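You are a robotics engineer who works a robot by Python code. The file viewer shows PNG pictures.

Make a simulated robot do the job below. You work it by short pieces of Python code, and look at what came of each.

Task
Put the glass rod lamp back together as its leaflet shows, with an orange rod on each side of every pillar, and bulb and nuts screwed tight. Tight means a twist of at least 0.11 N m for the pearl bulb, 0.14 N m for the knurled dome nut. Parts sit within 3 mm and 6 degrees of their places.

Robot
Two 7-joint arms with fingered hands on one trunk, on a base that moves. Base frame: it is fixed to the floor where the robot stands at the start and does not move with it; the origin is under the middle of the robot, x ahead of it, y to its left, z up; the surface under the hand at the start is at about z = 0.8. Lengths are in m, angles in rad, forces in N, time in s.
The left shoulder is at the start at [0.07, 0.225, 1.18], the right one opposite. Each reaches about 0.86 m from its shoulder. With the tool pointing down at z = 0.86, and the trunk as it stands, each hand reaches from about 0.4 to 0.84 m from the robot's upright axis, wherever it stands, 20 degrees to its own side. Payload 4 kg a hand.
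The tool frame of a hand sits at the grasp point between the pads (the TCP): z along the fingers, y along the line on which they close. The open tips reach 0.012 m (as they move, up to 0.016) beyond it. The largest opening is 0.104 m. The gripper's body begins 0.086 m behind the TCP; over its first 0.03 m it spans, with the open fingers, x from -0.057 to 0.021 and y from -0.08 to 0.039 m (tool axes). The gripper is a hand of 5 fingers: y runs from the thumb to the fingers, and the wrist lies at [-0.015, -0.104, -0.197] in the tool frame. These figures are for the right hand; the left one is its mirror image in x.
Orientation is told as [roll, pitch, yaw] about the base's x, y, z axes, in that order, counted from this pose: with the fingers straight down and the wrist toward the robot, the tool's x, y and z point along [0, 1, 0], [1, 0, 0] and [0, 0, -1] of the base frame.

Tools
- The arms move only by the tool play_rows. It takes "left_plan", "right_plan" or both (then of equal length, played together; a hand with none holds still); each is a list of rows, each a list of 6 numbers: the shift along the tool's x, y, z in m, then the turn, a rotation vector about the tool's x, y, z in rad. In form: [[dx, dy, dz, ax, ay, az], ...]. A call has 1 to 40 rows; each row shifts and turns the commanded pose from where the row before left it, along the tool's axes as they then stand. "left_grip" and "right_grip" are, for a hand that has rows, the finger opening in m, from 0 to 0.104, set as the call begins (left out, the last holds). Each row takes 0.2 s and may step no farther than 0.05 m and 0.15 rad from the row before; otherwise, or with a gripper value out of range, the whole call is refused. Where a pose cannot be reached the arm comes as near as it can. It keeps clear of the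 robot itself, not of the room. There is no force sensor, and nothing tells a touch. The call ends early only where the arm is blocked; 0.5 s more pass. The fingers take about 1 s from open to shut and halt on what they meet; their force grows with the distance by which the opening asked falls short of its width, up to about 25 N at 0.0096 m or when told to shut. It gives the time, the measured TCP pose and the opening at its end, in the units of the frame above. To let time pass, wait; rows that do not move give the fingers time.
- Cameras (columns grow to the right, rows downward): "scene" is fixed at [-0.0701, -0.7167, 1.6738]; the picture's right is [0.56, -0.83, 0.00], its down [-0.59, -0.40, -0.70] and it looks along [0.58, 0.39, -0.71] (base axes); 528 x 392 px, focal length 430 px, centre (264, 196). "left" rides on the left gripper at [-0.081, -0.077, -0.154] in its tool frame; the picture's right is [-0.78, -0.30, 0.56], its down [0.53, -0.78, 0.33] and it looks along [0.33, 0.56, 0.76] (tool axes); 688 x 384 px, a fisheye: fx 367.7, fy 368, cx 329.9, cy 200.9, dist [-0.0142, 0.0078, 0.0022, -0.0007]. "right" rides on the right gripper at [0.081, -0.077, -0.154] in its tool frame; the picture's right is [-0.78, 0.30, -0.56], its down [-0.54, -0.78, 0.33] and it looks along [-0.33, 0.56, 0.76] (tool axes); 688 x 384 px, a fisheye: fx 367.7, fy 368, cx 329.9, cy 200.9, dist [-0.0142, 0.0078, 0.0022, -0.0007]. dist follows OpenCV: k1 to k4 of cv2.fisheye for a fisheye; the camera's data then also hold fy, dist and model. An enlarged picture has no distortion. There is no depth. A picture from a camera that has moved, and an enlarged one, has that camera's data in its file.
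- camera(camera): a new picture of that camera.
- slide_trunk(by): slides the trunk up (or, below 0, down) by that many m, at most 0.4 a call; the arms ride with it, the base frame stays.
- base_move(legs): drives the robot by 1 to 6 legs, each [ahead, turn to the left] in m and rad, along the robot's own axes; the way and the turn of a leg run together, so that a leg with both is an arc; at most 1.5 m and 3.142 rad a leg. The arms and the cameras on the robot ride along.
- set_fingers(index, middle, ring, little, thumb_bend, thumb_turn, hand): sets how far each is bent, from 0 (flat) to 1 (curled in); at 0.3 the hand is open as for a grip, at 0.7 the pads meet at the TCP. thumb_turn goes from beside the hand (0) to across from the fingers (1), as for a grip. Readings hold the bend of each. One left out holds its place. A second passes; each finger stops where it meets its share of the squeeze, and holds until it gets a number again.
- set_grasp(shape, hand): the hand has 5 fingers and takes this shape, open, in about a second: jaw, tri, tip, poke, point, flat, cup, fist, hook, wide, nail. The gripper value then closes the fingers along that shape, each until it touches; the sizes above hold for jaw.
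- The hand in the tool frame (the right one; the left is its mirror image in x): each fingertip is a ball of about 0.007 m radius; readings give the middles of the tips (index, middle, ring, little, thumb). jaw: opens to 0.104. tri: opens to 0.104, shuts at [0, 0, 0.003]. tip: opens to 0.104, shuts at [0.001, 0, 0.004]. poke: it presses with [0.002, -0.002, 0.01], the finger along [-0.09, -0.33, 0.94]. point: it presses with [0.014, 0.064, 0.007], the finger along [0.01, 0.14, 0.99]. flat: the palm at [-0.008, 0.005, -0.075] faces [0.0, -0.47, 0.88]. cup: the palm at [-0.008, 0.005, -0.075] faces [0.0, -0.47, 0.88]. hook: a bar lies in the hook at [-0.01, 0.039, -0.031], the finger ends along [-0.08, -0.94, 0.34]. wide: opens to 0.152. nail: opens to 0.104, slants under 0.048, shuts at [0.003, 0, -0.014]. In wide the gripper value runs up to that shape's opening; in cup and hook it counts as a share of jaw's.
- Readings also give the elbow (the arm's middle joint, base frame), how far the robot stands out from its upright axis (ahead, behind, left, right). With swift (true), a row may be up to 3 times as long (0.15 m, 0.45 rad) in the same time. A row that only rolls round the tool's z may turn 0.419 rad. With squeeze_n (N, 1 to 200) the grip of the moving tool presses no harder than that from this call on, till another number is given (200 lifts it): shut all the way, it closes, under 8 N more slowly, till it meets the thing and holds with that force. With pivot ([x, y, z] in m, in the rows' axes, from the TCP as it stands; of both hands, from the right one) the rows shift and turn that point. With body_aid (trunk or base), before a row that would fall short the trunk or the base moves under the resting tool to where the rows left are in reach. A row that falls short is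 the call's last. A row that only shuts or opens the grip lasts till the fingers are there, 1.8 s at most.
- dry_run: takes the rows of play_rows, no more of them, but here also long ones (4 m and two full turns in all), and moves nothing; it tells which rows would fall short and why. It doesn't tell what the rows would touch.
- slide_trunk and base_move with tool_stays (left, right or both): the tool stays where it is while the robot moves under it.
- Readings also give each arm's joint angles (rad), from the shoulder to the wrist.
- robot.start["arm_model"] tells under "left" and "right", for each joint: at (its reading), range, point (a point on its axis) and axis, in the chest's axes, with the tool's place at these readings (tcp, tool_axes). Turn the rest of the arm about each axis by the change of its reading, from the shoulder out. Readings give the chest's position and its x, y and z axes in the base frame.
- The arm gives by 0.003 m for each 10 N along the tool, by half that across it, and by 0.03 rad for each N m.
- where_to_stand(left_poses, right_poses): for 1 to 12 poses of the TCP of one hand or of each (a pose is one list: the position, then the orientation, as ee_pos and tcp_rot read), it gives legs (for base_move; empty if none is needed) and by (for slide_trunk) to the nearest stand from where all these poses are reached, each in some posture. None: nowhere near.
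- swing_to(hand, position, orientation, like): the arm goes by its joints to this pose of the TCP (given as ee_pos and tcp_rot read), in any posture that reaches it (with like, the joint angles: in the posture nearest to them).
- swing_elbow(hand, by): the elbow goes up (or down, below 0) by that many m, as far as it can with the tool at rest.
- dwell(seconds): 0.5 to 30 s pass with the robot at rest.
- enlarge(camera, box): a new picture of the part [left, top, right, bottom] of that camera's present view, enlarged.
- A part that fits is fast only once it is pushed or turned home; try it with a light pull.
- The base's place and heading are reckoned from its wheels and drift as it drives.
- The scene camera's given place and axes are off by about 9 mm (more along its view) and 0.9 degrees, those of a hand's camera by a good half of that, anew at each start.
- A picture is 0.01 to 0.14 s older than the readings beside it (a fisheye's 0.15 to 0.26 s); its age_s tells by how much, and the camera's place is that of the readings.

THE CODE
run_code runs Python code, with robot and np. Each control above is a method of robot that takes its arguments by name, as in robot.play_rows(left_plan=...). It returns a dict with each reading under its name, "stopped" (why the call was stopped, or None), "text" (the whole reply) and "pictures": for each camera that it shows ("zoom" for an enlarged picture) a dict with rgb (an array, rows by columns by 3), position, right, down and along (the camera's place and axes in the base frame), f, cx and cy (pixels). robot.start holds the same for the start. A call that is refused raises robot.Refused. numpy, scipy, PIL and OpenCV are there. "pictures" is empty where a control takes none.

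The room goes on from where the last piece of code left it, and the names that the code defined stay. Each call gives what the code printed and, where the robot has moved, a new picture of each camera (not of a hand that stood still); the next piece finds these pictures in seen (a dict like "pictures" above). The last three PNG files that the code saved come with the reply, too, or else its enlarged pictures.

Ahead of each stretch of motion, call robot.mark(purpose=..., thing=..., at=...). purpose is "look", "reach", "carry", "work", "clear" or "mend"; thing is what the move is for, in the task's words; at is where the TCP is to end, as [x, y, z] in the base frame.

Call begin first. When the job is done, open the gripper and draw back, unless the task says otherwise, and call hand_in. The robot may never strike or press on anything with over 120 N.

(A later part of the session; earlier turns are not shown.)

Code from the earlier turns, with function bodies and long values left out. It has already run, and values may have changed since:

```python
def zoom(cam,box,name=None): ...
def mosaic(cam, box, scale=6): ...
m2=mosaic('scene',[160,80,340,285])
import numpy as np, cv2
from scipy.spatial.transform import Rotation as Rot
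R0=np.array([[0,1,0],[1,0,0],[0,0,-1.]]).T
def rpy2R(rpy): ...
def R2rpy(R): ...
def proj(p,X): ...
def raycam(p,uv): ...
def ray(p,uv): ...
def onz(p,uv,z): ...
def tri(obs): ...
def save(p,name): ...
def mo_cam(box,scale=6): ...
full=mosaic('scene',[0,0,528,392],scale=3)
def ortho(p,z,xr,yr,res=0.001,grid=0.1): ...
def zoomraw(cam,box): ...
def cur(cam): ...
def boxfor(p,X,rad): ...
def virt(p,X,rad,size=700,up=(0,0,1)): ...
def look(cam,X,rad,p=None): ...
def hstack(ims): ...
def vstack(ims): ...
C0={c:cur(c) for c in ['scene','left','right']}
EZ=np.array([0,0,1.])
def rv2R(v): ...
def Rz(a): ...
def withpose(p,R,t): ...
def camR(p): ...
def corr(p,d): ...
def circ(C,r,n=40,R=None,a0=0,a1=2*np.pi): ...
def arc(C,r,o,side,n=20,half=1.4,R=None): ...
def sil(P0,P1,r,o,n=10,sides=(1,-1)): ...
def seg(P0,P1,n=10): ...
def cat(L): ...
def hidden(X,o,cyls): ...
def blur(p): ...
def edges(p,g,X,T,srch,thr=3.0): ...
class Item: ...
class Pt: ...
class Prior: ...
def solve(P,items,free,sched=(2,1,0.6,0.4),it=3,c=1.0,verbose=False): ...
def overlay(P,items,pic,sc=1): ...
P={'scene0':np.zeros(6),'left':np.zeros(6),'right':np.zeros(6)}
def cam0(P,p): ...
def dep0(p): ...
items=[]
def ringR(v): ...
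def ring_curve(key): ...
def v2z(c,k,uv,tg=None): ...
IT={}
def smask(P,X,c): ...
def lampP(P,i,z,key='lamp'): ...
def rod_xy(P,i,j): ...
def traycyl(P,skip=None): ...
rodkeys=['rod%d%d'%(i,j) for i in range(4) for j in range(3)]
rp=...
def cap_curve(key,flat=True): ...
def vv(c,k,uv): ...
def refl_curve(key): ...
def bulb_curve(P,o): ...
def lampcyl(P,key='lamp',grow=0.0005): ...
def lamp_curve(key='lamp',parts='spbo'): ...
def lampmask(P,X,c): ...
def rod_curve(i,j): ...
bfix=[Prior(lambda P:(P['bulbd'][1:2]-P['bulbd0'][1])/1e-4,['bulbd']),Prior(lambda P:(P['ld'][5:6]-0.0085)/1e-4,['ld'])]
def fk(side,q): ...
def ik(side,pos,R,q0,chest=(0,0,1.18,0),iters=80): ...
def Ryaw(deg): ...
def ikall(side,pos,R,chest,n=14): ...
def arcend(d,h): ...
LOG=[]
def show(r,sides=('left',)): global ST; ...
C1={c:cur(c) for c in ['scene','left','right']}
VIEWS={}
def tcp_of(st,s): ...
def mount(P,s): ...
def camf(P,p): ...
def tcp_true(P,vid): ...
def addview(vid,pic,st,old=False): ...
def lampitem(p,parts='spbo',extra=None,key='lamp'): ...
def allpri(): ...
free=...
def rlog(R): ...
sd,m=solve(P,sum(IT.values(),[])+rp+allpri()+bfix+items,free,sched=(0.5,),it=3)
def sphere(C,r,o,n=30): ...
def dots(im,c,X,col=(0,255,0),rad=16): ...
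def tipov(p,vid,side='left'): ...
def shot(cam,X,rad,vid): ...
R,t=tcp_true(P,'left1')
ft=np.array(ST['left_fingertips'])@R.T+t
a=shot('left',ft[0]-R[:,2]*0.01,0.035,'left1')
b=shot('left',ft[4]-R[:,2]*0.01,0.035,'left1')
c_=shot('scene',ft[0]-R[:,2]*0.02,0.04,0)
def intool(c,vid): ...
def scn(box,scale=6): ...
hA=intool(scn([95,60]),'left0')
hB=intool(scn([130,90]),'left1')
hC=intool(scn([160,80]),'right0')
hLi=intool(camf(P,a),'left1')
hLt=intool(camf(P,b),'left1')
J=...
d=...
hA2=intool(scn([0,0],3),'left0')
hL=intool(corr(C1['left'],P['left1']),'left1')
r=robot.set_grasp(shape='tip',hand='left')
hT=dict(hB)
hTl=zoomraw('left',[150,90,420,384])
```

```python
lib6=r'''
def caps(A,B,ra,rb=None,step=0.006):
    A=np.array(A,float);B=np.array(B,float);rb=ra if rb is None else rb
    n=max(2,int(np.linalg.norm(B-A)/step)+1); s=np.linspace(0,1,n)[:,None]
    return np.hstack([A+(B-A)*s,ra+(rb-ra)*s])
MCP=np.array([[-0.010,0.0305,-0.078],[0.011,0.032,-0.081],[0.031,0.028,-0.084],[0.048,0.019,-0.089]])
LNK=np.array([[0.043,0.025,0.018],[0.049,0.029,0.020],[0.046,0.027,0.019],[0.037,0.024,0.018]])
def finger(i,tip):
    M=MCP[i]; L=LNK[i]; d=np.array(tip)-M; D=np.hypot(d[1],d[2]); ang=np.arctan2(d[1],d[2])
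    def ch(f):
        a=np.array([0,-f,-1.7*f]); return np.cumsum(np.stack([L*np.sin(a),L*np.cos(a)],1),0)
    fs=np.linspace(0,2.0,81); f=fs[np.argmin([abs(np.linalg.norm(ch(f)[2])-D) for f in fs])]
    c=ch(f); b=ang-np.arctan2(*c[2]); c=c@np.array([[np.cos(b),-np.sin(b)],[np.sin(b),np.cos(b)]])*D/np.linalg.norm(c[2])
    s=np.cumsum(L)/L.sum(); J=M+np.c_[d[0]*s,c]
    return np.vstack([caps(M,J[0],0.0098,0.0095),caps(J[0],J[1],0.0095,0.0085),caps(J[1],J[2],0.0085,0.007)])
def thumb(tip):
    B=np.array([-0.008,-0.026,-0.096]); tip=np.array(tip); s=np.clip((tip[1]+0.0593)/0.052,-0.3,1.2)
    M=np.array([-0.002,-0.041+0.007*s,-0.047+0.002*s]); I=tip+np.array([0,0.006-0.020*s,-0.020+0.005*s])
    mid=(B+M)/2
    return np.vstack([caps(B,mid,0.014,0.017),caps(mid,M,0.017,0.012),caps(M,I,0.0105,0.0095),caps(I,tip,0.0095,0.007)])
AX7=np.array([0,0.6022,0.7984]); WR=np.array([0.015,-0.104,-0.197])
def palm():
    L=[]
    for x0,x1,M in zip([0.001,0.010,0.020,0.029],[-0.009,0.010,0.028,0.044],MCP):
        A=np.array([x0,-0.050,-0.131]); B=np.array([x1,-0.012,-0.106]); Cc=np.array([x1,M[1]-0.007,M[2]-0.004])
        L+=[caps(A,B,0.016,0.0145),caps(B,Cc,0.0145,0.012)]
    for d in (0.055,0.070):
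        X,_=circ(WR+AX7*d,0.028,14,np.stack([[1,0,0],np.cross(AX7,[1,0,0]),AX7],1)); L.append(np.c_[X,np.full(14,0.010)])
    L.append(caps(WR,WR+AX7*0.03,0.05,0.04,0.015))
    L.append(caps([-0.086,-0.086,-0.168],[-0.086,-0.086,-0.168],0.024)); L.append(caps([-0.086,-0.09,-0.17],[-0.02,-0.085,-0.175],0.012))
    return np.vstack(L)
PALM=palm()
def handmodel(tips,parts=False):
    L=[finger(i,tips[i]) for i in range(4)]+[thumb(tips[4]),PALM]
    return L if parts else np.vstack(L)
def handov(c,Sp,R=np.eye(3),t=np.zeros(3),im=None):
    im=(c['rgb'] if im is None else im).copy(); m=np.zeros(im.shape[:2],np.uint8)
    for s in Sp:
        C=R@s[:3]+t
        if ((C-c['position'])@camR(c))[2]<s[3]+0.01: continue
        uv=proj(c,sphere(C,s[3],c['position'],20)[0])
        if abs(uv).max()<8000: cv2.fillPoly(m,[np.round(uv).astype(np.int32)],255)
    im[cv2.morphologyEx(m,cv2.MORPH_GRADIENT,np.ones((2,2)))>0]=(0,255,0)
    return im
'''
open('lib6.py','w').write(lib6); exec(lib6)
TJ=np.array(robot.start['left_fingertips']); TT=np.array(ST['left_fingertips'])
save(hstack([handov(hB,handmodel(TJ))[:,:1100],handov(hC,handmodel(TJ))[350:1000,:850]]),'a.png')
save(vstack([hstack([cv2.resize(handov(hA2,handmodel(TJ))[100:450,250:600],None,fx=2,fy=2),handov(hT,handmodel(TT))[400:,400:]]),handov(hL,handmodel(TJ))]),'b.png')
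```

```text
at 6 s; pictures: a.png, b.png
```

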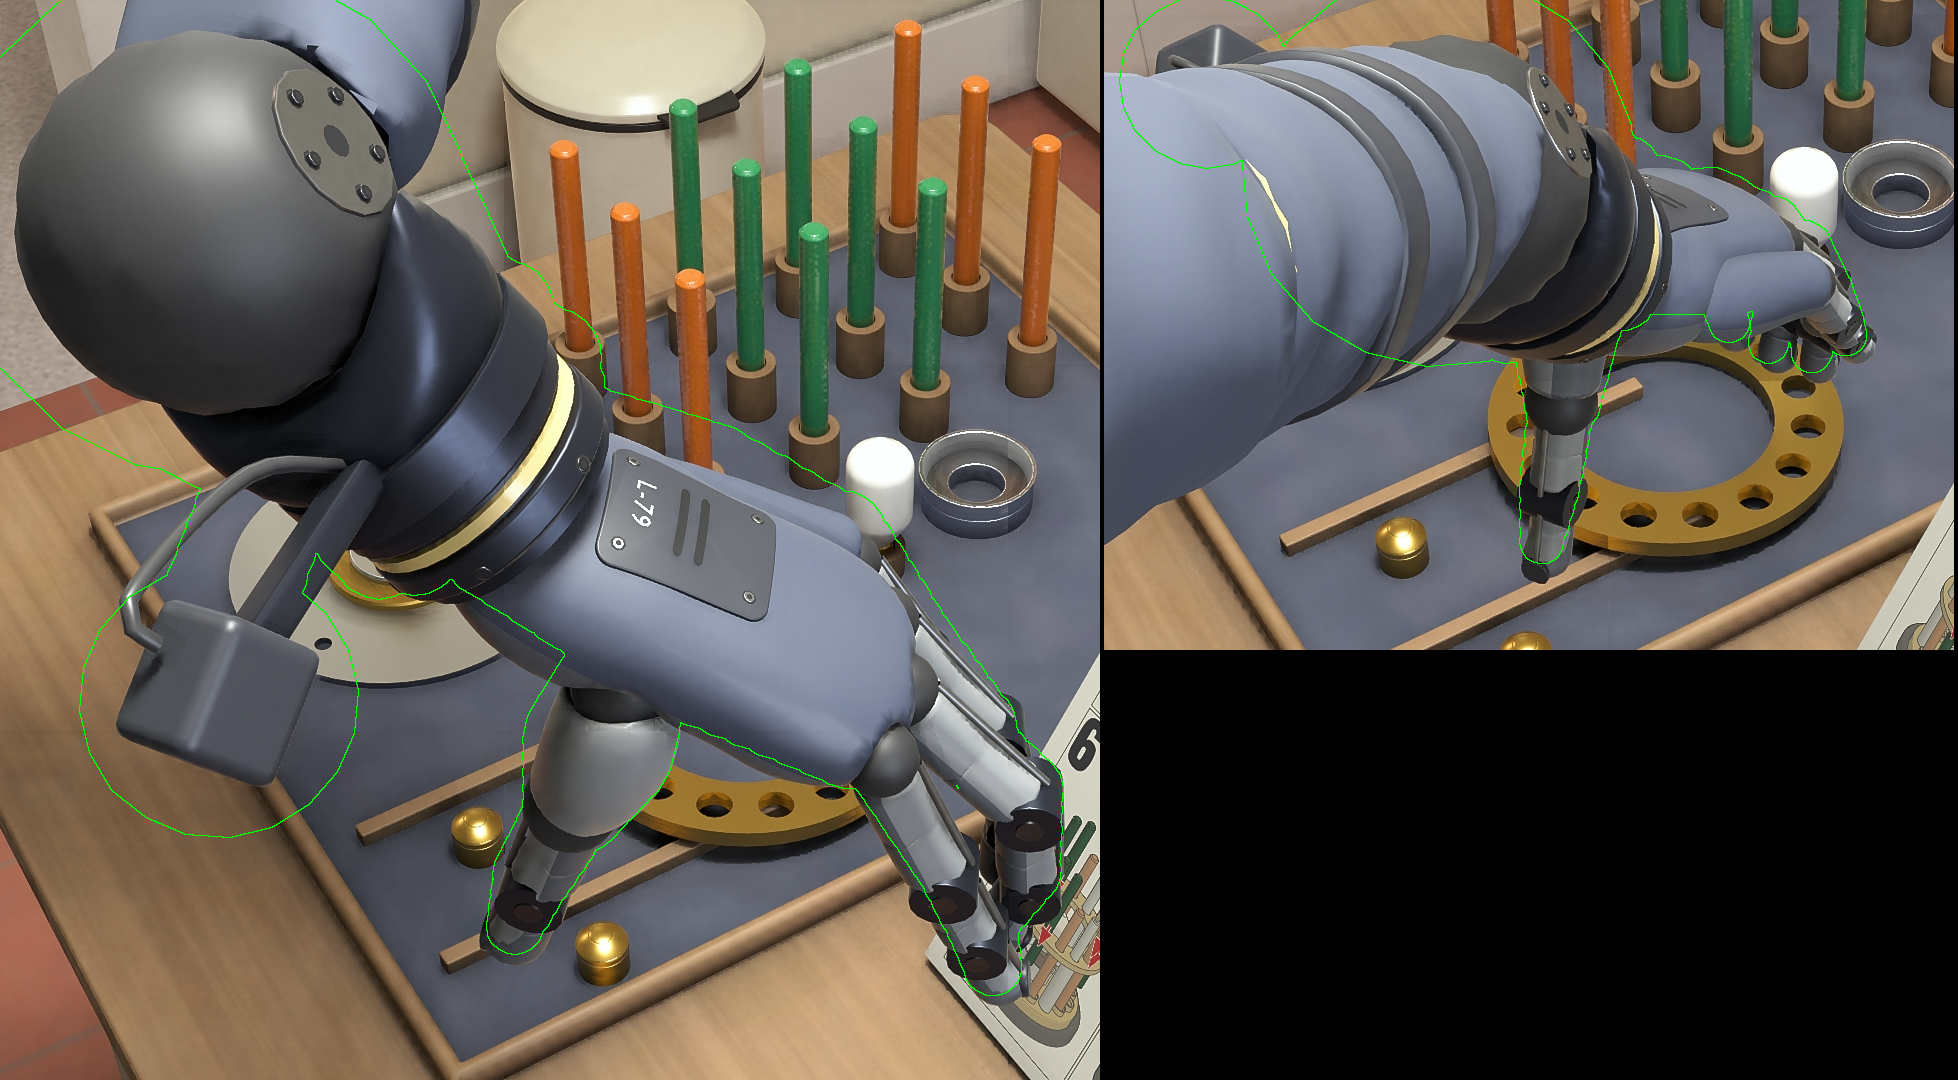

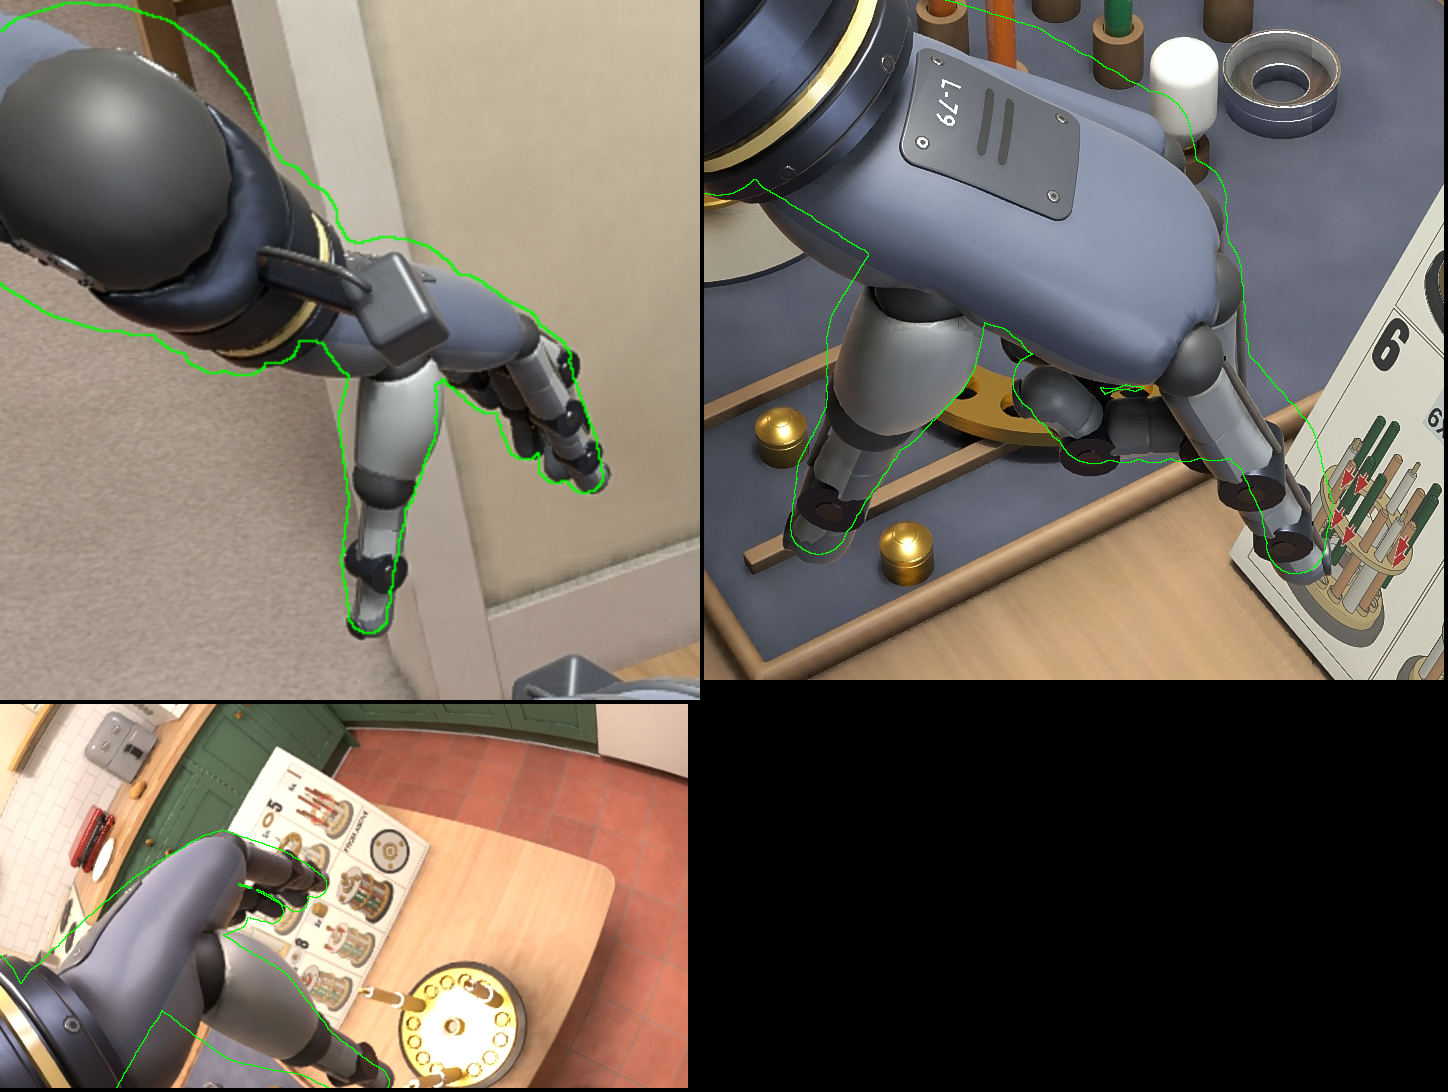

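```python
lib6=lib6.replace("A=np.array([x0,-0.050,-0.131]); B=np.array([x1,-0.012,-0.106])","A=np.array([x0,-0.050,-0.123]); B=np.array([x1,-0.016,-0.101])").replace("[0.001,0.010,0.020,0.029]","[-0.002,0.010,0.022,0.032]").replace("caps(WR,WR+AX7*0.03,0.05,0.04,0.015)","caps(WR,WR+AX7*0.03,0.042,0.038,0.015)").replace("[[0.043,0.025,0.018]","[[0.042,0.0245,0.0185]").replace("for d in (0.055,0.070)","for d in (0.055,0.072)")
open('lib6.py','w').write(lib6); exec(lib6)
save(hstack([handov(hT,handmodel(TT))[300:,300:],handov(hC,handmodel(TJ))[350:1000,200:850]]),'a.png')
Sc=scn([0,0],3)
U=np.array([np.cos(P['grid'][2]),np.sin(P['grid'][2]),0]); 
lf=onz(Sc,[(853,752),(1208,1172),(1416,1031)],0.797); print(lf)
e=lf[1]-lf[0]; e/=np.linalg.norm(e); nrm=np.cross(EZ,e); dep=(lf[2]-lf[1])@nrm; print(nrm,dep)
tops=[]
for uv in [(1031,443),(1531,850)]:
    d=ray(Sc,uv)[0]; s=((lf[0]+nrm*dep/2-Sc['position'])@nrm)/(d@nrm); tops.append(Sc['position']+s*d)
print(tops, [(t_-lf[i])@e for i,t_ in enumerate(tops)])
LEAF=dict(A=lf[0],e=e,n=nrm,L=np.linalg.norm(lf[1]-lf[0]),dep=dep,H=max(tops[0][2],tops[1][2])-0.797)
lib7=r'''
def d_cyl(S,cy):
    x,y,r,z0,z1=cy; a=np.hypot(S[:,0]-x,S[:,1]-y)-r; b=np.maximum(z0-S[:,2],S[:,2]-z1)
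    return np.where((a>0)&(b>0),np.hypot(a,b),np.maximum(a,b))-S[:,3]
def d_leaf(S):
    L=LEAF; d=S[:,:3]-L['A']; s=d@L['e']; u=abs(d@L['n']-L['dep']/2); z=d[:,2]
    t=np.array([L['dep']/2,-L['H']]); Ln=np.linalg.norm(t); t=t/Ln
    q=np.stack([u,z-L['H']],1); a=np.clip(q@t,0,Ln); dd=np.linalg.norm(q-a[:,None]*t,axis=1)
    return np.hypot(dd,np.maximum(0,np.maximum(-s,s-L['L'])))-S[:,3]
OBS={}
def clearance(Sp,R,t,skip=(),detail=False):
    S=np.c_[Sp[:,:3]@R.T+t,Sp[:,3]]; out={'leaf':d_leaf(S),'floor':S[:,2]-S[:,3]-P['hold'][2]}
    for k,cs in OBS.items():
        if k not in skip and min(np.hypot(c[0]-t[0],c[1]-t[1]) for c in cs)<0.35: out[k]=np.min([d_cyl(S,c) for c in cs],0)
    out={k:v for k,v in out.items() if k not in skip}
    k=min(out,key=lambda k:out[k].min())
    if detail: return [(k,round(out[k].min()*1000,1),(Sp[out[k].argmin(),:3]*1000).round().tolist()) for k in sorted(out,key=lambda k:out[k].min())[:4]]
    return out[k].min(),k
def Rtool(yaw,roll=0,pitch=0):
    # roll>0 leans the hand toward tool -x (thumb side of the left hand); pitch>0 leans it back toward the wrist
    return Ryaw(yaw)@rv2R([0,np.radians(roll),0])@rv2R([-np.radians(pitch),0,0])
'''
open('lib7.py','w').write(lib7); exec(lib7)
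def setobs():
    OBS.clear()
    for i in range(4):
        for j in range(3):
            h=rod_xy(P,i,j); OBS['rod%d%d'%(i,j)]=[(*P['rod%d%d'%(i,j)][:2],0.007,0.8,P['rodd'][1])]; OBS['hold%d%d'%(i,j)]=[(*h,0.013,0.8,0.83)]
    OBS['bulb']=[(*P['bulb'][:2],0.0162,0.8,P['bulbd'][1])]; OBS['bulbhold']=[(*P['bulb'][:2],0.0132,0.8,0.817)]
    OBS['refl']=[(*P['refl'][:2],0.0283,0.8,P['refl'][2])]
    OBS['ring']=[(*P['ring'][:2],0.081,0.8,0.821)]; OBS['cap']=[(*P['cap'][:2],0.083,0.8,0.804),(*P['cap'][:2],0.036,0.8,0.814),(*P['cap'][:2],0.011,0.8,0.842)]
    for k in 'ABC': OBS['nut'+k]=[(*P['pt_nut'+k][:2],0.012,0.8,0.823)]
    lampobs()
def lampobs():
    L=lampcyl(P,grow=0); OBS['socket']=L[:1]
    for n in range(3): OBS['pil%d'%(5*n)]=L[1+3*n:4+3*n]
    OBS['plate']=[(*P['lamp'][:2],0.083,0.8,P['lz'][5])]+[(*lampP(P,i,0)[:2],0.011,0.8,P['lz'][0]) for i in range(15) if i%5]
setobs()
print(Rtool(0,15)@[0,0,-0.1],Rtool(0,0,15)@[0,0,-0.1])
def tips_tip(w):
    T=TT.copy(); y=w/2+0.007; zz=0.004+0.005*np.sin(np.pi*min(1,w/0.104))
    T[0]=[0,y,zz]; T[4]=[0,-y,zz]; return T
Hs_=handmodel(tips_tip(0.068))
print('pick')
for roll in [0,10,20,30]:
    print(roll,[(y,round(clearance(Hs_,Rtool(y,roll),np.r_[P['refl'][:2],0.812]-Rtool(y,roll)@[0,0,0.008],skip=('refl','floor'))[0]*1000)) for y in range(-60,71,10)])
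Hs_=handmodel(tips_tip(0.064))
print('place')
for roll in [0,10,20,30]:
    print(roll,[(y,round(min(clearance(Hs_,Rtool(y,roll),np.r_[P['lamp'][:2],z]-Rtool(y,roll)@[0,0,0.008],skip=('socket','plate'))[0] for z in np.arange(0.836,1.0,0.015))*1000)) for y in range(-120,1,10)])
```

```text
[[ 0.5274 -0.3916  0.797 ]
 [ 0.3617 -0.7671  0.797 ]
 [ 0.536  -0.8547  0.797 ]]
[ 0.9149 -0.4037  0.    ] 0.1948030468520055
[array([ 0.5955, -0.4786,  1.1227]), array([ 0.4417, -0.8272,  1.1229])] [np.float64(0.05209636814782105), np.float64(0.022703538870525657)]
[ 0.     -0.0259  0.0966] [-0.0259  0.      0.0966]
pick
0 [(-60, -15), (-50, -12), (-40, -10), (-30, -2), (-20, -4), (-10, -6), (0, -6), (10, -2), (20, 4), (30, 8), (40, 5), (50, 2), (60, 1), (70, 3)]
10 [(-60, -7), (-50, 1), (-40, 2), (-30, 1), (-20, 2), (-10, 2), (0, 5), (10, 3), (20, 6), (30, 9), (40, 5), (50, 2), (60, 1), (70, 2)]
20 [(-60, -3), (-50, -5), (-40, -4), (-30, 0), (-20, 1), (-10, 3), (0, 7), (10, 12), (20, 11), (30, 11), (40, 5), (50, 2), (60, 1), (70, 1)]
30 [(-60, -14), (-50, -10), (-40, -5), (-30, 0), (-20, 1), (-10, 4), (0, 8), (10, 12), (20, 18), (30, 11), (40, 5), (50, 2), (60, 1), (70, 0)]
place
0 [(-120, 0), (-110, 1), (-100, -7), (-90, -8), (-80, -8), (-70, -9), (-60, -13), (-50, -17), (-40, -11), (-30, -7), (-20, -4), (-10, -3), (0, 0)]
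10 [(-120, -10), (-110, -14), (-100, -10), (-90, -8), (-80, -8), (-70, -10), (-60, -3), (-50, 4), (-40, 9), (-30, 7), (-20, 5), (-10, -2), (0, -10)]
20 [(-120, -20), (-110, -14), (-100, -10), (-90, -9), (-80, 1), (-70, 2), (-60, 2), (-50, -1), (-40, -5), (-30, -9), (-20, -16), (-10, -21), (0, -20)]
30 [(-120, -20), (-110, -10), (-100, -6), (-90, -12), (-80, -12), (-70, -11), (-60, -13), (-50, -16), (-40, -21), (-30, -20), (-20, -21), (-10, -20), (0, -20)]
at 6 s; pictures: a.png
```

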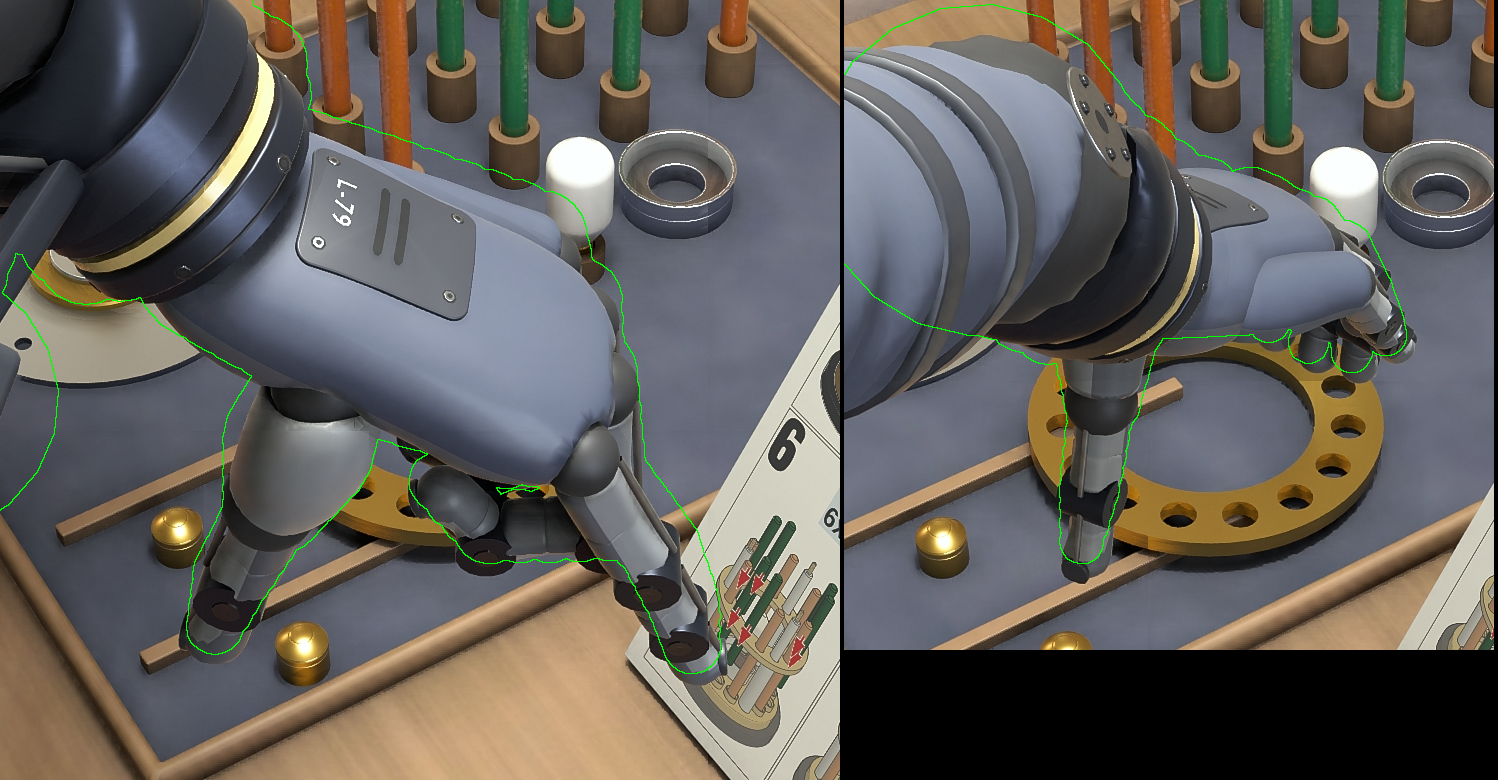

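```python
tops=[]
for i,uv in enumerate([(1031,443),(1531,850)]):
    d=ray(Sc,uv)[0]; s=((lf[i]-Sc['position'])@e)/(d@e); tops.append(Sc['position']+s*d); print(tops[-1],(tops[-1]-lf[0])@nrm)
lib8=r'''
CMD={}; CLOG={'left':[],'right':[]}
def yrp(R):
    a=Rot.from_matrix(R0.T@R).as_euler('ZYX'); return np.degrees([-a[0],a[1],-a[2]])
def pose6(side='left',ref=(0,0,0)):
    R,t=CMD[side]; return np.r_[t+R@ref,yrp(R)]
def make(wps,side='left',ref=(0,0,0),vmax=0.042,wmax=0.125,acc=0.34):
    """wps: list of (pose6, blend radius m, speed share of the leg that ends here)"""
    ref=np.array(ref,float); W=[pose6(side,ref)]+[np.array(w[0],float) for w in wps]
    for k in range(1,len(W)):
        if k==1: W[0][3]+=360*np.round((W[1][3]-W[0][3])/360)
    bl=[0]+[w[1] for w in wps]; sp=[w[2] for w in wps]; pts=[];V=[]
    ln=lambda a,b:max(np.linalg.norm((b-a)[:3]),np.radians(np.linalg.norm((b-a)[3:]))*0.3,1e-9)
    cur_=W[0]
    for k in range(1,len(W)):
        last=k==len(W)-1
        a=W[k] if last else W[k]+(W[k-1]-W[k])*min(0.5 if k>1 else 0.9,bl[k]/ln(W[k-1],W[k]))
        for s in np.linspace(0,1,60,endpoint=last): pts.append(cur_+(a-cur_)*s); V.append(sp[k-1])
        if not last:
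            b=W[k]+(W[k+1]-W[k])*min(0.5 if k+2<len(W) else 0.9,bl[k]/ln(W[k],W[k+1]))
            for s in np.linspace(0,1,30,endpoint=False): pts.append(a*(1-s)**2+2*s*(1-s)*W[k]+b*s*s); V.append(min(max(sp[k-1],sp[k]),0.35+bl[k]*8))
            cur_=b
    pts=np.array(pts); V=np.array(V,float); Rs=[Rtool(*p[3:]) for p in pts]; ts=np.array([p[:3]-R@ref for p,R in zip(pts,Rs)])
    dl=np.array([max(np.linalg.norm(ts[i+1]-ts[i])/vmax,np.linalg.norm(rlog(Rs[i].T@Rs[i+1]))/wmax,1e-9) for i in range(len(pts)-1)])
    V[0]=min(V[0],0.15);V[-1]=min(V[-1],0.1)
    for i in range(len(dl)): V[i+1]=min(V[i+1],np.sqrt(V[i]**2+2*acc*dl[i]))
    for i in range(len(dl))[::-1]: V[i]=min(V[i],np.sqrt(V[i+1]**2+2*acc*dl[i]))
    T=np.r_[0,np.cumsum(2*dl/(V[1:]+V[:-1]))]; n=max(1,int(np.ceil(T[-1]-0.05))); out=[]
    for tt in np.linspace(0,T[-1],n+1)[1:]:
        p=np.array([np.interp(tt,T,pts[:,j]) for j in range(6)]); R=Rtool(*p[3:]); out.append((R,p[:3]-R@ref))
    return out
def torows(poses,side='left'):
    R,t=CMD[side]; rows=[]
    for R2,t2 in poses:
        rows.append([float(v) for v in np.r_[R.T@(t2-t),Rot.from_matrix(R.T@R2).as_rotvec()]]); R,t=R2,t2
    return rows
def check(poses,Sp,skip=(),side='left'):
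    pr=CMD[side]; out=[]
    for p in poses:
        for s in (0.33,0.67,1):
            R=pr[0]@rv2R(rlog(pr[0].T@p[0])*s); out.append(clearance(Sp,R,pr[1]+(p[1]-pr[1])*s,skip))
        pr=p
    i=int(np.argmin([o[0] for o in out])); print('rows',len(poses),'min clearance mm',round(out[i][0]*1000,1),out[i][1],'row',i//3); return out[i][0]
def dry(poses,side='left'):
    r=robot.dry_run(**{side+'_plan':torows(poses,side)}); print(r['text']); return r
def play(poses,side='left',grip=None,quiet=False,**kw):
    if grip is not None: kw[side+'_grip']=float(grip)
    r=robot.play_rows(**{side+'_plan':torows(poses,side)},**kw)
    CMD[side]=poses[-1]; R,t=tcp_of(r,side)
    CLOG[side].append((poses[-1],(R,t),r.get('stopped')))
    if quiet:
        global ST
        ST=r
        if r.get('stopped'): print('STOPPED',r['text'])
    else:
        show(r,(side,))
        if r.get('stopped'): print(r['text'])
        print('  read-cmd mm',((t-poses[-1][1])*1000).round(1),'mrad',(rlog(R@poses[-1][0].T)*1000).round(1))
    return r
'''
open('lib8.py','w').write(lib8); exec(lib8)
print(yrp(Rtool(30,10,5)))
for s in ['left','right']:
    Rs=[tcp_of(l,s) for l in LOG[1:3]]+[tcp_true(P,s+'1')]
    CMD[s]=(Rot.from_matrix([a[0] for a in Rs]).mean().as_matrix(),np.mean([a[1] for a in Rs],0)); print(s,pose6(s))
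LEAF['H']=0.29
rf=P['refl'][:2]
path=make([((0.60,-0.33,1.13,0,5,0),0.15,1),((*rf,0.975,30,10,0),0,1)],ref=(0,0,0.008))
check(path,handmodel(TT)); dry(path);
```

```text
[ 0.6655 -0.4525  1.0641] 0.1508902402205847
[ 0.5493 -0.8499  1.0051] 0.20503178106579595
[30. 10.  5.]
left [  0.2634  -0.492    1.1696 -59.5951  -0.0618  -0.0009]
right [ -0.0586  -0.5734   1.1368 -59.588    0.072    0.006 ]
rows 17 min clearance mm 30.4 rod22 row 16
every row is in reach
left fingertips at the last pose, as now bent (base frame): [[0.836, -0.233, 0.982], [0.782, -0.264, 1.03], [0.771, -0.252, 1.037], [0.765, -0.245, 1.044], [0.735, -0.292, 0.982]]
at 6 s; pictures: scene
```

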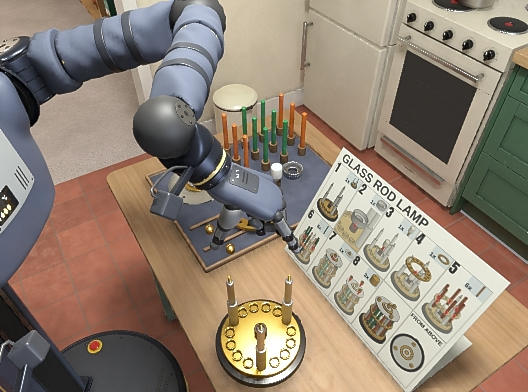

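```python
cR0=corr(C0['right'],P['right0']); cL1=corr(C1['left'],P['left1'])
TL=tri([(Sc,(1031,443)),(cR0,(480,76))]); BL=tri([(Sc,(853,752)),(cR0,(260,231))]); TR=tri([(Sc,(1531,850)),(cL1,(277,42))]); BR=onz(cL1,[(430,143)],0.797)[0]
print(TL,BL,TR,BR)
e=(TR[0]-TL[0]); e[2]=0; L_=np.linalg.norm(e); e/=L_; nrm=np.cross(EZ,e)
print(L_,(TL[0]-BL[0])@nrm,(TL[0]-BL[0])@e,(BR-BL[0])@e,(BR-BL[0])@nrm,(lf[2]-BL[0])@nrm)
LEAF=dict(A=np.r_[BL[0][:2],0.797]-e*0.01,e=e,n=nrm,L=L_+0.02,dep=2*(TL[0]-BL[0])@nrm,H=max(TL[0][2],TR[0][2])-0.797+0.003); print(LEAF)
check(path,handmodel(TT))
print(clearance(handmodel(tips_tip(0.068)),Rtool(30,10),np.r_[rf,0.812]-Rtool(30,10)@[0,0,0.008],skip=('refl','floor'),detail=True))
```

```text
(array([ 0.6682, -0.4515,  1.0616]), array([0.0002, 0.0002])) (array([ 0.5312, -0.3915,  0.7962]), array([0.0028, 0.0028])) (array([ 0.497 , -0.839 ,  1.0619]), array([0.0002, 0.0002])) [ 0.3608 -0.7742  0.797 ]
0.4235613976953192 0.14959435109430472 -0.0004336328721372912 0.4189657545349585 -0.0012097033950455446 0.1915964668271263
{'A': array([ 0.5352, -0.3823,  0.797 ]), 'e': array([-0.4041, -0.9147,  0.    ]), 'n': array([ 0.9147, -0.4041,  0.    ]), 'L': np.float64(0.4435613976953192), 'dep': np.float64(0.29918870218860943), 'H': np.float64(0.26793406318200597)}
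rows 17 min clearance mm 30.4 rod22 row 16
[('rod22', np.float64(8.9), [28.0, 31.0, -38.0]), ('hold22', np.float64(11.0), [0.0, 41.0, 8.0]), ('bulb', np.float64(24.7), [0.0, -41.0, 8.0]), ('bulbhold', np.float64(27.7), [0.0, -41.0, 8.0])]
at 6 s; pictures: none, as the robot has not moved
```

```python
robot.mark(purpose='reach',thing='reflector cup',at=[*map(float,rf),0.82])
path=make([((0.60,-0.33,1.13,0,5,0),0.15,1),((*rf,0.96,30,10,0),0,1)],ref=(0,0,0.008))
check(path,handmodel(tips_tip(0.068)))
r=play(path,grip=0.068); print(r['left_fingertips'])
```

```text
rows 18 min clearance mm 18.6 rod22 row 17
t 10.4 stopped None chest [0.0523, -0.0297, 1.2785]
  left [0.7855, -0.2645, 0.9678] [10.2  -0.34 30.14] w 0.0664 tip bend [0.44, 0.93, 0.95, 0.96, 0.44, 1.0] q [1.539, 0.845, -1.913, 1.11, -2.011, 1.576, -1.292] elb [0.6028, -0.0579, 1.2629]
  read-cmd mm [-1.3 -1.9 -0.1] mrad [ 6.  -3.5  2.4]
[[0.0, 0.0409, 0.0037], [0.0091, -0.0043, -0.0472], [0.025, -0.0069, -0.0549], [0.0369, -0.0081, -0.0615], [0.0, -0.0421, 0.0028]]
at 10 s; pictures: scene, left
```

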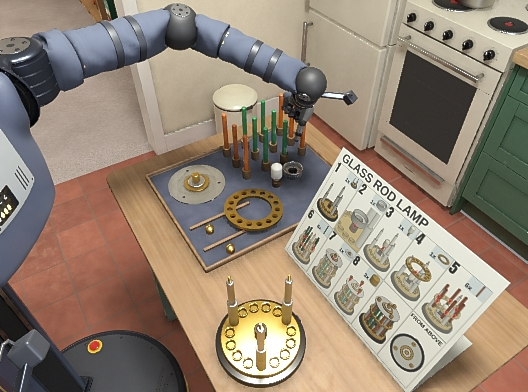

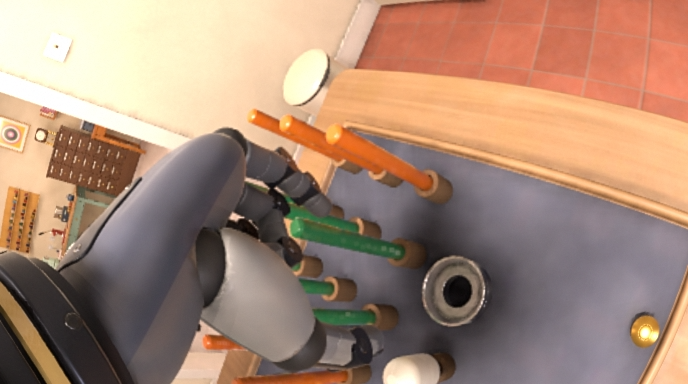

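```python
NV=[1]
def newview(side='left'):
    NV[0]+=1; vid='%s%d'%(side,NV[0]); p=cur(side); addview(vid,p,ST); VIEWS[vid]['raw']=p['rgb']; return vid
v=newview()
T2={}
T2['refl']=shot('left',(*rf,0.83),0.07,v); T2['rods']=shot('left',(0.86,-0.21,0.88),0.09,v); T2['nutC']=shot('left',P['pt_nutC'],0.03,v)
T2['sring']=shot('scene',P['ring'][:3],0.09,v); T2['scap']=shot('scene',P['cap'][:3],0.09,v); T2['srods']=shot('scene',(0.75,-0.11,0.87),0.1,v)
T2['snuts']=shot('scene',(0.46,-0.24,0.81),0.06,v); T2['sbulb']=shot('scene',(0.75,-0.25,0.83),0.06,v)
def handmask(vid,grow=0.004):
    def f(P,X,c):
        R,t=tcp_true(P,vid); S=handmodel(np.array(VIEWS[vid]['st']['left_fingertips'])); Cs=S[:,:3]@R.T+t; o=c['position']
        keep=np.linalg.norm(Cs-o,axis=1)>S[:,3]+0.015; Cs=Cs[keep]; rr=S[keep,3]+grow
        d=X-o; D=np.linalg.norm(d,axis=1); d=d/D[:,None]; s=d@(Cs-o).T; perp=((Cs-o)**2).sum(1)[None]-s*s
        return ~((perp<rr**2)&(s>0)&(s<D[:,None])).any(1)
    return f
def both(*fs): return lambda P,X,c:np.all([f(P,X,c) for f in fs],0)
def roditems(p,ijs,vid):
    return [Item(p,camf,rod_curve(i,j),['rod%d%d'%(i,j),'rodd','hold','grid',p['view']],mask=both(handmask(vid),lambda P,X,cc,ij=(i,j):~hidden(X,cc['position'],traycyl(P,ij)))) for i,j in ijs]
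new=roditems(T2['rods'],[(3,0),(3,1),(3,2),(2,2),(2,1)],v)+roditems(T2['refl'],[(2,2),(1,2),(3,2)],v)
new+=[Item(T2['refl'],camf,refl_curve('refl'),['refl','refld',v],mask=handmask(v)),Item(T2['refl'],camf,bulb_curve,['bulb','bulbd',v],mask=handmask(v))]
IT['v2']=new
print(solve(P,new+VIEWS[v]['pri'],[v],sched=(4,3,2,1,0.6),verbose=True)[1],P[v],P['left'])
IT['s2']=[Item(T2['sring'],camf,ring_curve('ring'),['ring','ringd','scene']),Item(T2['scap'],camf,cap_curve('cap'),['cap','capd','ringd','scene']),Item(T2['sbulb'],camf,bulb_curve,['bulb','bulbd','scene'])]+roditems(T2['srods'],[(i,j) for i in (0,1) for j in range(3)],v)
def glob(sched=(0.6,0.5),extra=[]):
    global sd
    fr=['scene','left','right','leftM','rightM','odo']+list(VIEWS)+OBJ+extra
    sd,m=solve(P,sum(IT.values(),[])+rp+allpri()+bfix+items,fr,sched=sched,it=2); print('med px',m)
OBJ=['ring','ringd','cap','capd','grid','hold','rodd','refl','refld','bulb','bulbd','lamp','lz','ld']+rodkeys+[k for k in P if k.startswith('pt_')]
glob()
for k in ['scene','leftM','odo','lamp','lz','refl','hold','ring','cap','bulb']: print(k,P[k],sd[k])
for vv_,V in VIEWS.items(): print(vv_,[p.res(P).round(1) for p in V['pri']])
R,t=tcp_true(P,v); ft=np.array(ST['left_fingertips'])@R.T+t
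T2['it']=shot('left',ft[0],0.025,v); T2['tt']=shot('left',ft[4],0.025,v); T2['st']=shot('scene',t+[0,0,0.03],0.06,v)
save(hstack([overlay(P,new,T2['refl']),overlay(P,new,T2['rods']),T2['nutC']['rgb'][:,100:600]]),'a.png')
save(hstack([tipov(T2[k],v) for k in ['it','tt','st']]),'b.png')
```

```text
srch 4 n 336 med 4.061
srch 3 n 324 med 2.992
srch 2 n 306 med 2.095
srch 1 n 253 med 1.433
srch 0.6 n 207 med 1.037
1.0371400947592309 [ 0.0008  0.0004 -0.0005  0.0043 -0.0133  0.0014] [-0.0005  0.0003 -0.0014  0.0036 -0.0126  0.0054]
med px 0.16549533820066425
scene [ 0.0105 -0.0018  0.0092  0.0053  0.0056  0.0115] [0.0019 0.0007 0.0028 0.0004 0.0018 0.0018]
leftM [-0.0814 -0.0782 -0.1527  0.0023 -0.013   0.0071] [0.0011 0.0011 0.0011 0.0017 0.0012 0.002 ]
odo [ 0.005   0.0025 -0.0023] [0.0011 0.0011 0.0009]
lamp [ 0.2922 -0.4767 -0.4338] [0.001  0.001  0.0026]
lz [0.8309 0.9041 0.9749 0.9927 0.8542 0.824  0.8082] [0.0005 0.0005 0.0005 0.0005 0.0005 0.0005 0.0006]
refl [ 0.7852 -0.2617  0.8216] [0.0011 0.0012 0.0003]
hold [0.0127 0.8299 0.7999] [0.     0.0003 0.0003]
ring [ 0.5941 -0.2517  0.8145 -0.0013  0.0836  2.2993] [0.0007 0.0007 0.0003 0.0007 0.0006 0.0026]
cap [ 0.5913 -0.052   0.804   1.1439] [0.0007 0.0007 0.0003 0.0027]
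bulb [ 0.7172 -0.2469  0.7171 -0.2469] [0.0009 0.001  0.0009 0.001 ]
left0 [array([ 0.6,  0.1,  0.6,  1.1,  0.1, -0.8]), array([-0.1,  0.3, -0.9, -0.9, -1.4,  0.1])]
left1 [array([ 0.2,  0.6,  1.2,  0.4, -0. , -0.5]), array([-0.6, -0.4,  0.1,  1.5, -1.6, -0.9])]
right0 [array([-0.4,  0.1,  0.7, -0.2, -0.1,  0.1]), array([ 0.2, -0.3, -0.4, -0.6, -0.6,  0.3])]
right1 [array([ 0. , -0.6, -1.1,  0.1, -0.1,  0. ]), array([ 0.2,  0.3,  0.4,  0.9, -0.2, -0.3])]
left2 [array([-0.1, -0.3, -1.9, -0.2, -1.3,  1.1]), array([-0.1,  0.3,  0.8, -1.5,  0. ,  1. ])]
at 10 s; pictures: a.png, b.png
```

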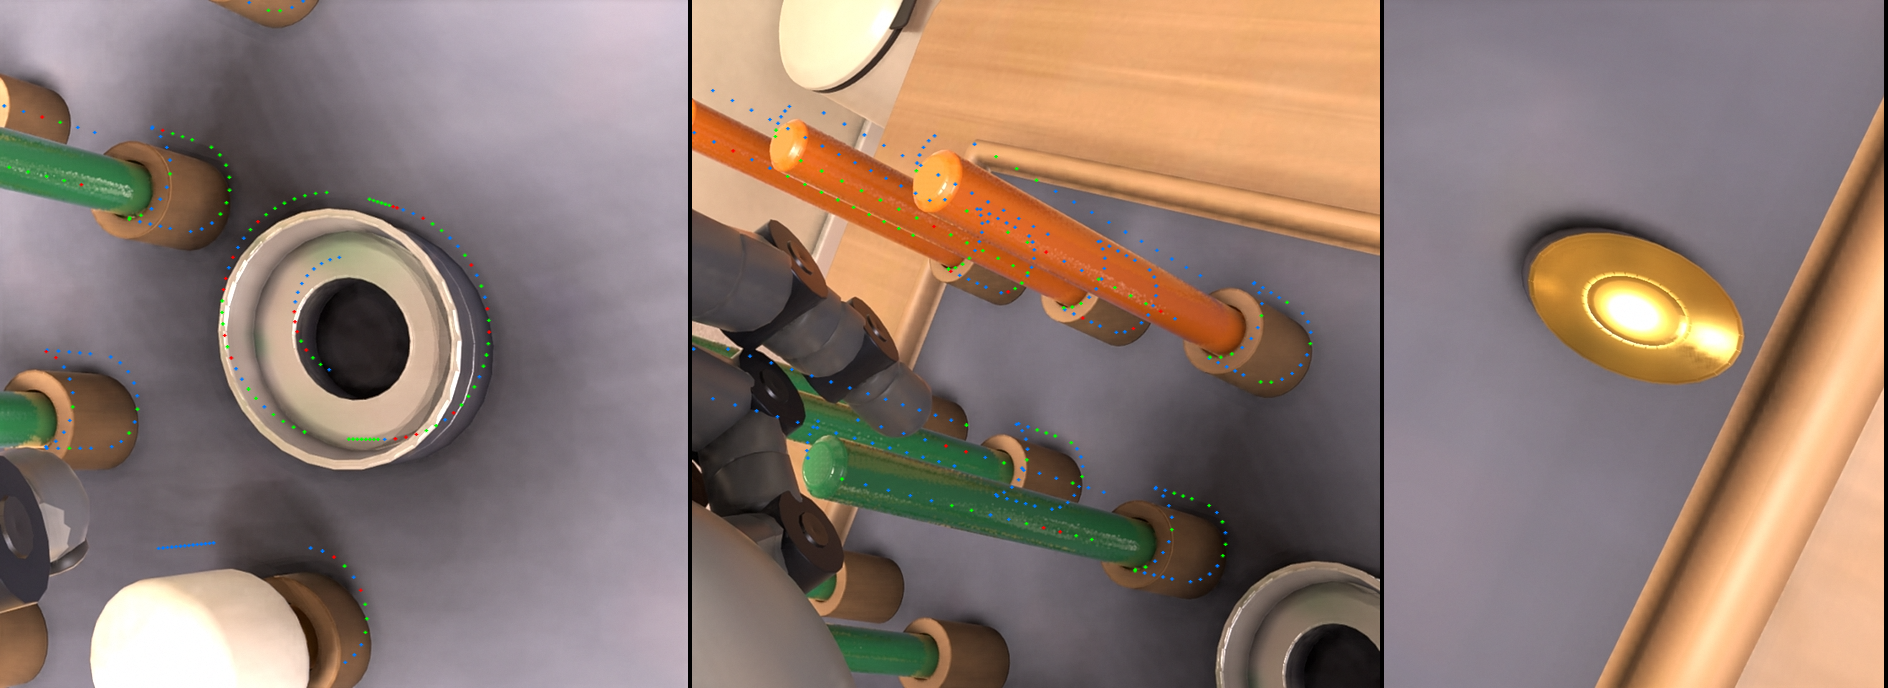

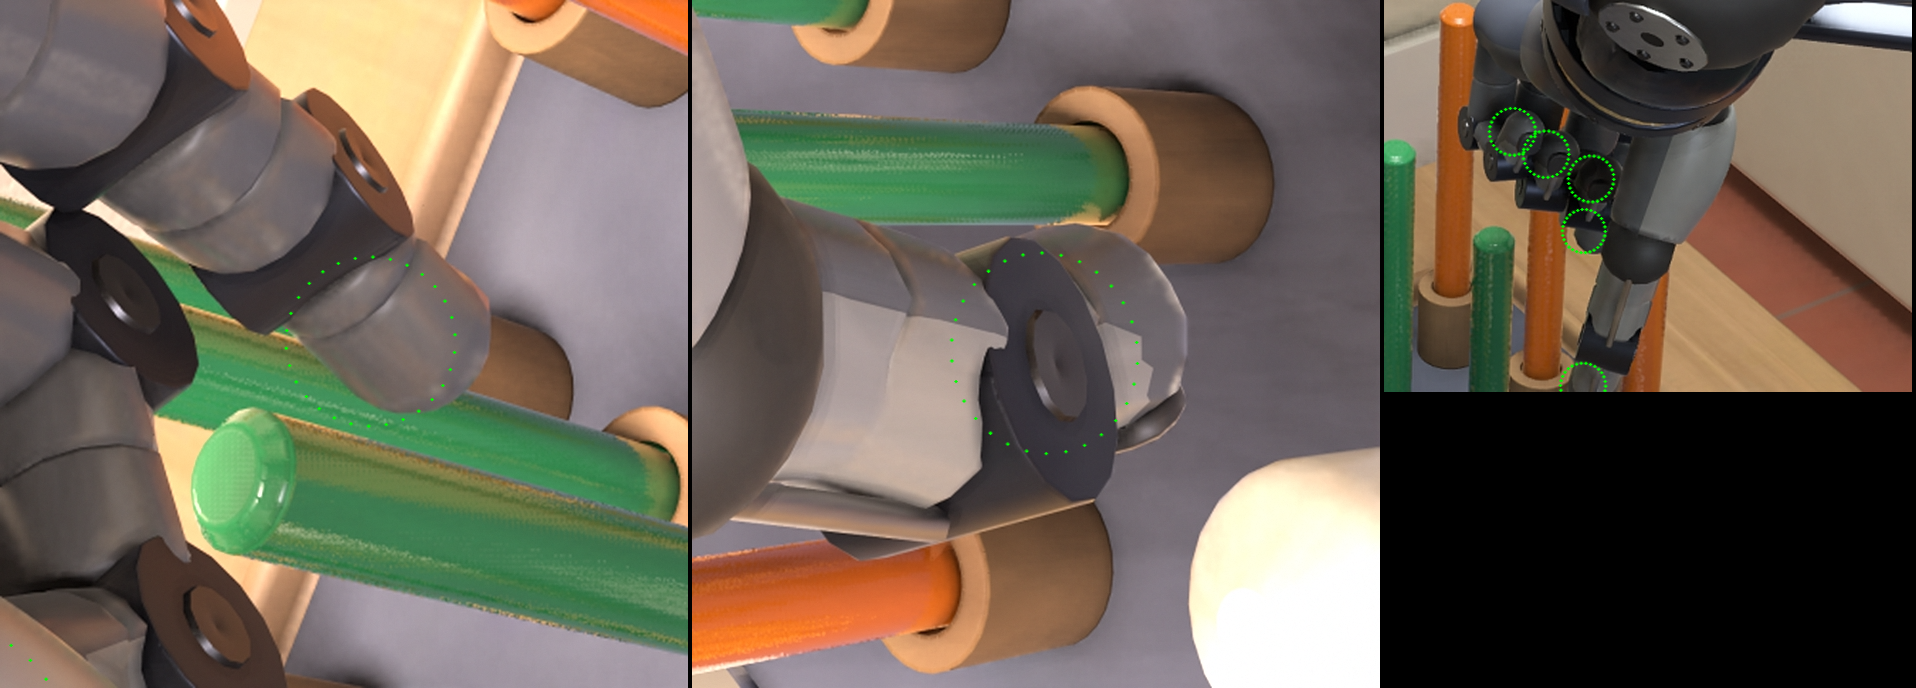

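```python
lib9=r'''
def gradim(p,sig):
    k='_gr%.1f'%sig
    if k not in p:
        g=cv2.GaussianBlur(p['rgb'].astype(np.float32),(0,0),sig)
        p[k]=(cv2.Sobel(g,-1,1,0,ksize=3)/8*sig,cv2.Sobel(g,-1,0,1,ksize=3)/8*sig)
    return p[k]
def coarse(P,its,key,dims,rng_,step,sig=2.0):
    """grid search over some entries of P[key] (linearised projection)"""
    base=P[key].copy(); g=np.arange(-rng_,rng_+step/2,step); G=np.stack(np.meshgrid(*[g]*len(dims),indexing='ij'),-1).reshape(-1,len(dims)); tot=np.zeros(len(G))
    for I in its:
        if not isinstance(I,Item) or key not in I.deps: continue
        c=I.camf(P,I.pic); X,T=I.curve(P,c['position']); uv=proj(c,X); t=proj(c,X+1e-4*T)-uv; t/=np.linalg.norm(t,axis=1,keepdims=True)+1e-12
        H,W=I.pic['rgb'].shape[:2]; ok=(uv[:,0]>8)&(uv[:,0]<W-8)&(uv[:,1]>8)&(uv[:,1]<H-8)
        if I.mask: ok&=I.mask(P,X,c)
        if not ok.any(): continue
        Js=[]
        for d in dims:
            P[key]=base.copy(); P[key][d]+=1e-4; c2=I.camf(P,I.pic); Js.append((proj(c2,I.curve(P,c2['position'])[0])-uv)[ok]/1e-4)
        P[key]=base.copy(); Q=uv[ok][None]+np.einsum('gd,dnk->gnk',G,np.array(Js))
        x=np.clip(np.round(Q[...,0]).astype(int),0,W-1); y=np.clip(np.round(Q[...,1]).astype(int),0,H-1); gx,gy=gradim(I.pic,sig)
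        s=np.linalg.norm(gx[y,x]*t[ok][None,:,1,None]-gy[y,x]*t[ok][None,:,0,None],axis=2)
        tot+=np.sqrt(s).sum(1)
    b=G[tot.argmax()]
    for d,x in zip(dims,b): P[key][d]+=x
    return b,tot.max()/max(np.median(tot),1e-9)
def vloose(v): return [Prior(lambda P:(P[v]-P[VIEWS[v]['side']])/np.r_[[0.004]*3,[0.01]*3],[v])]
'''
open('lib9.py','w').write(lib9); exec(lib9)
print(coarse(P,new,v,[0,1],0.01,0.0005))
print(solve(P,new+vloose(v),[v],sched=(2,1,0.6,0.4),verbose=True)[1],P[v],P['left'])
glob((0.6,0.5,0.4))
for k in ['scene','leftM','rightM','odo','lamp','lz','refl','hold','ring','ringd','cap','bulb']: print(k,P[k],sd[k])
for vv_,V in VIEWS.items(): print(vv_,[p.res(P).round(1) for p in V['pri']])
save(hstack([overlay(P,new,T2['refl']),overlay(P,new,T2['rods'])]),'a.png')
save(hstack([tipov(T2[k],v) for k in ['it','tt','st']]),'b.png')
```

```text
(array([ 0.0005, -0.005 ]), np.float64(1.9690324513729718))
srch 2 n 395 med 0.731
srch 1 n 396 med 0.38
srch 0.6 n 397 med 0.339
srch 0.4 n 390 med 0.326
0.3258966793274516 [ 0.0021 -0.0033  0.0027  0.0053 -0.0134  0.0053] [ 0.0002  0.001  -0.0007  0.0037 -0.0123  0.004 ]
med px 0.1641036945744967
scene [0.0099 0.0011 0.0109 0.0051 0.0064 0.0122] [0.0019 0.0006 0.0028 0.0004 0.0018 0.0018]
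leftM [-0.0836 -0.0779 -0.1509  0.0036 -0.0125  0.0094] [0.0011 0.0011 0.0011 0.0017 0.0011 0.002 ]
rightM [ 0.077  -0.0736 -0.1487  0.0006  0.0006 -0.0007] [0.0014 0.0015 0.0011 0.0017 0.0012 0.0021]
odo [ 0.0021  0.001  -0.0011] [0.0011 0.0011 0.0009]
lamp [ 0.2899 -0.4782 -0.4351] [0.001  0.001  0.0025]
lz [0.8309 0.9039 0.9745 0.9922 0.8542 0.8241 0.8084] [0.0004 0.0004 0.0005 0.0005 0.0005 0.0005 0.0005]
refl [ 0.7812 -0.2646  0.8216] [0.0011 0.0011 0.0002]
hold [0.0127 0.8298 0.7999] [0.     0.0002 0.0002]
ring [ 0.5909 -0.2544  0.8146 -0.0013  0.0836  2.2982] [0.0007 0.0007 0.0002 0.0007 0.0006 0.0026]
ringd [0.0803 0.0491 0.0079 0.0643 0.008 ] [0.0002 0.0001 0.     0.0002 0.0001]
cap [ 0.5883 -0.0556  0.804   1.1428] [0.0007 0.0006 0.0003 0.0026]
bulb [ 0.7135 -0.2498  0.7134 -0.2498] [0.0009 0.001  0.0009 0.001 ]
left0 [array([ 0.7,  0. ,  1.1,  0.8,  0.2, -0.5]), array([-0.1,  0.2, -0.3, -1.2, -1.3,  0.5])]
left1 [array([0.2, 0.6, 1.2, 0.2, 0.3, 0.2]), array([-0.6, -0.2,  0. ,  1.3, -1.1, -0. ])]
right0 [array([-0.5,  0.1,  0.8, -0.1, -0.1, -0.2]), array([ 0. , -0.3, -0.3, -0.5, -0.6,  0. ])]
right1 [array([ 0. , -0.7, -1.2,  0.1, -0. ,  0.2]), array([ 0.3,  0.2,  0.3,  0.8, -0.1, -0. ])]
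left2 [array([-0.1, -0.4, -2.4,  0.3, -0.8,  0. ]), array([ 0.1,  0.4,  0.4, -0.8,  0.5, -0.3])]
at 10 s; pictures: a.png, b.png
```

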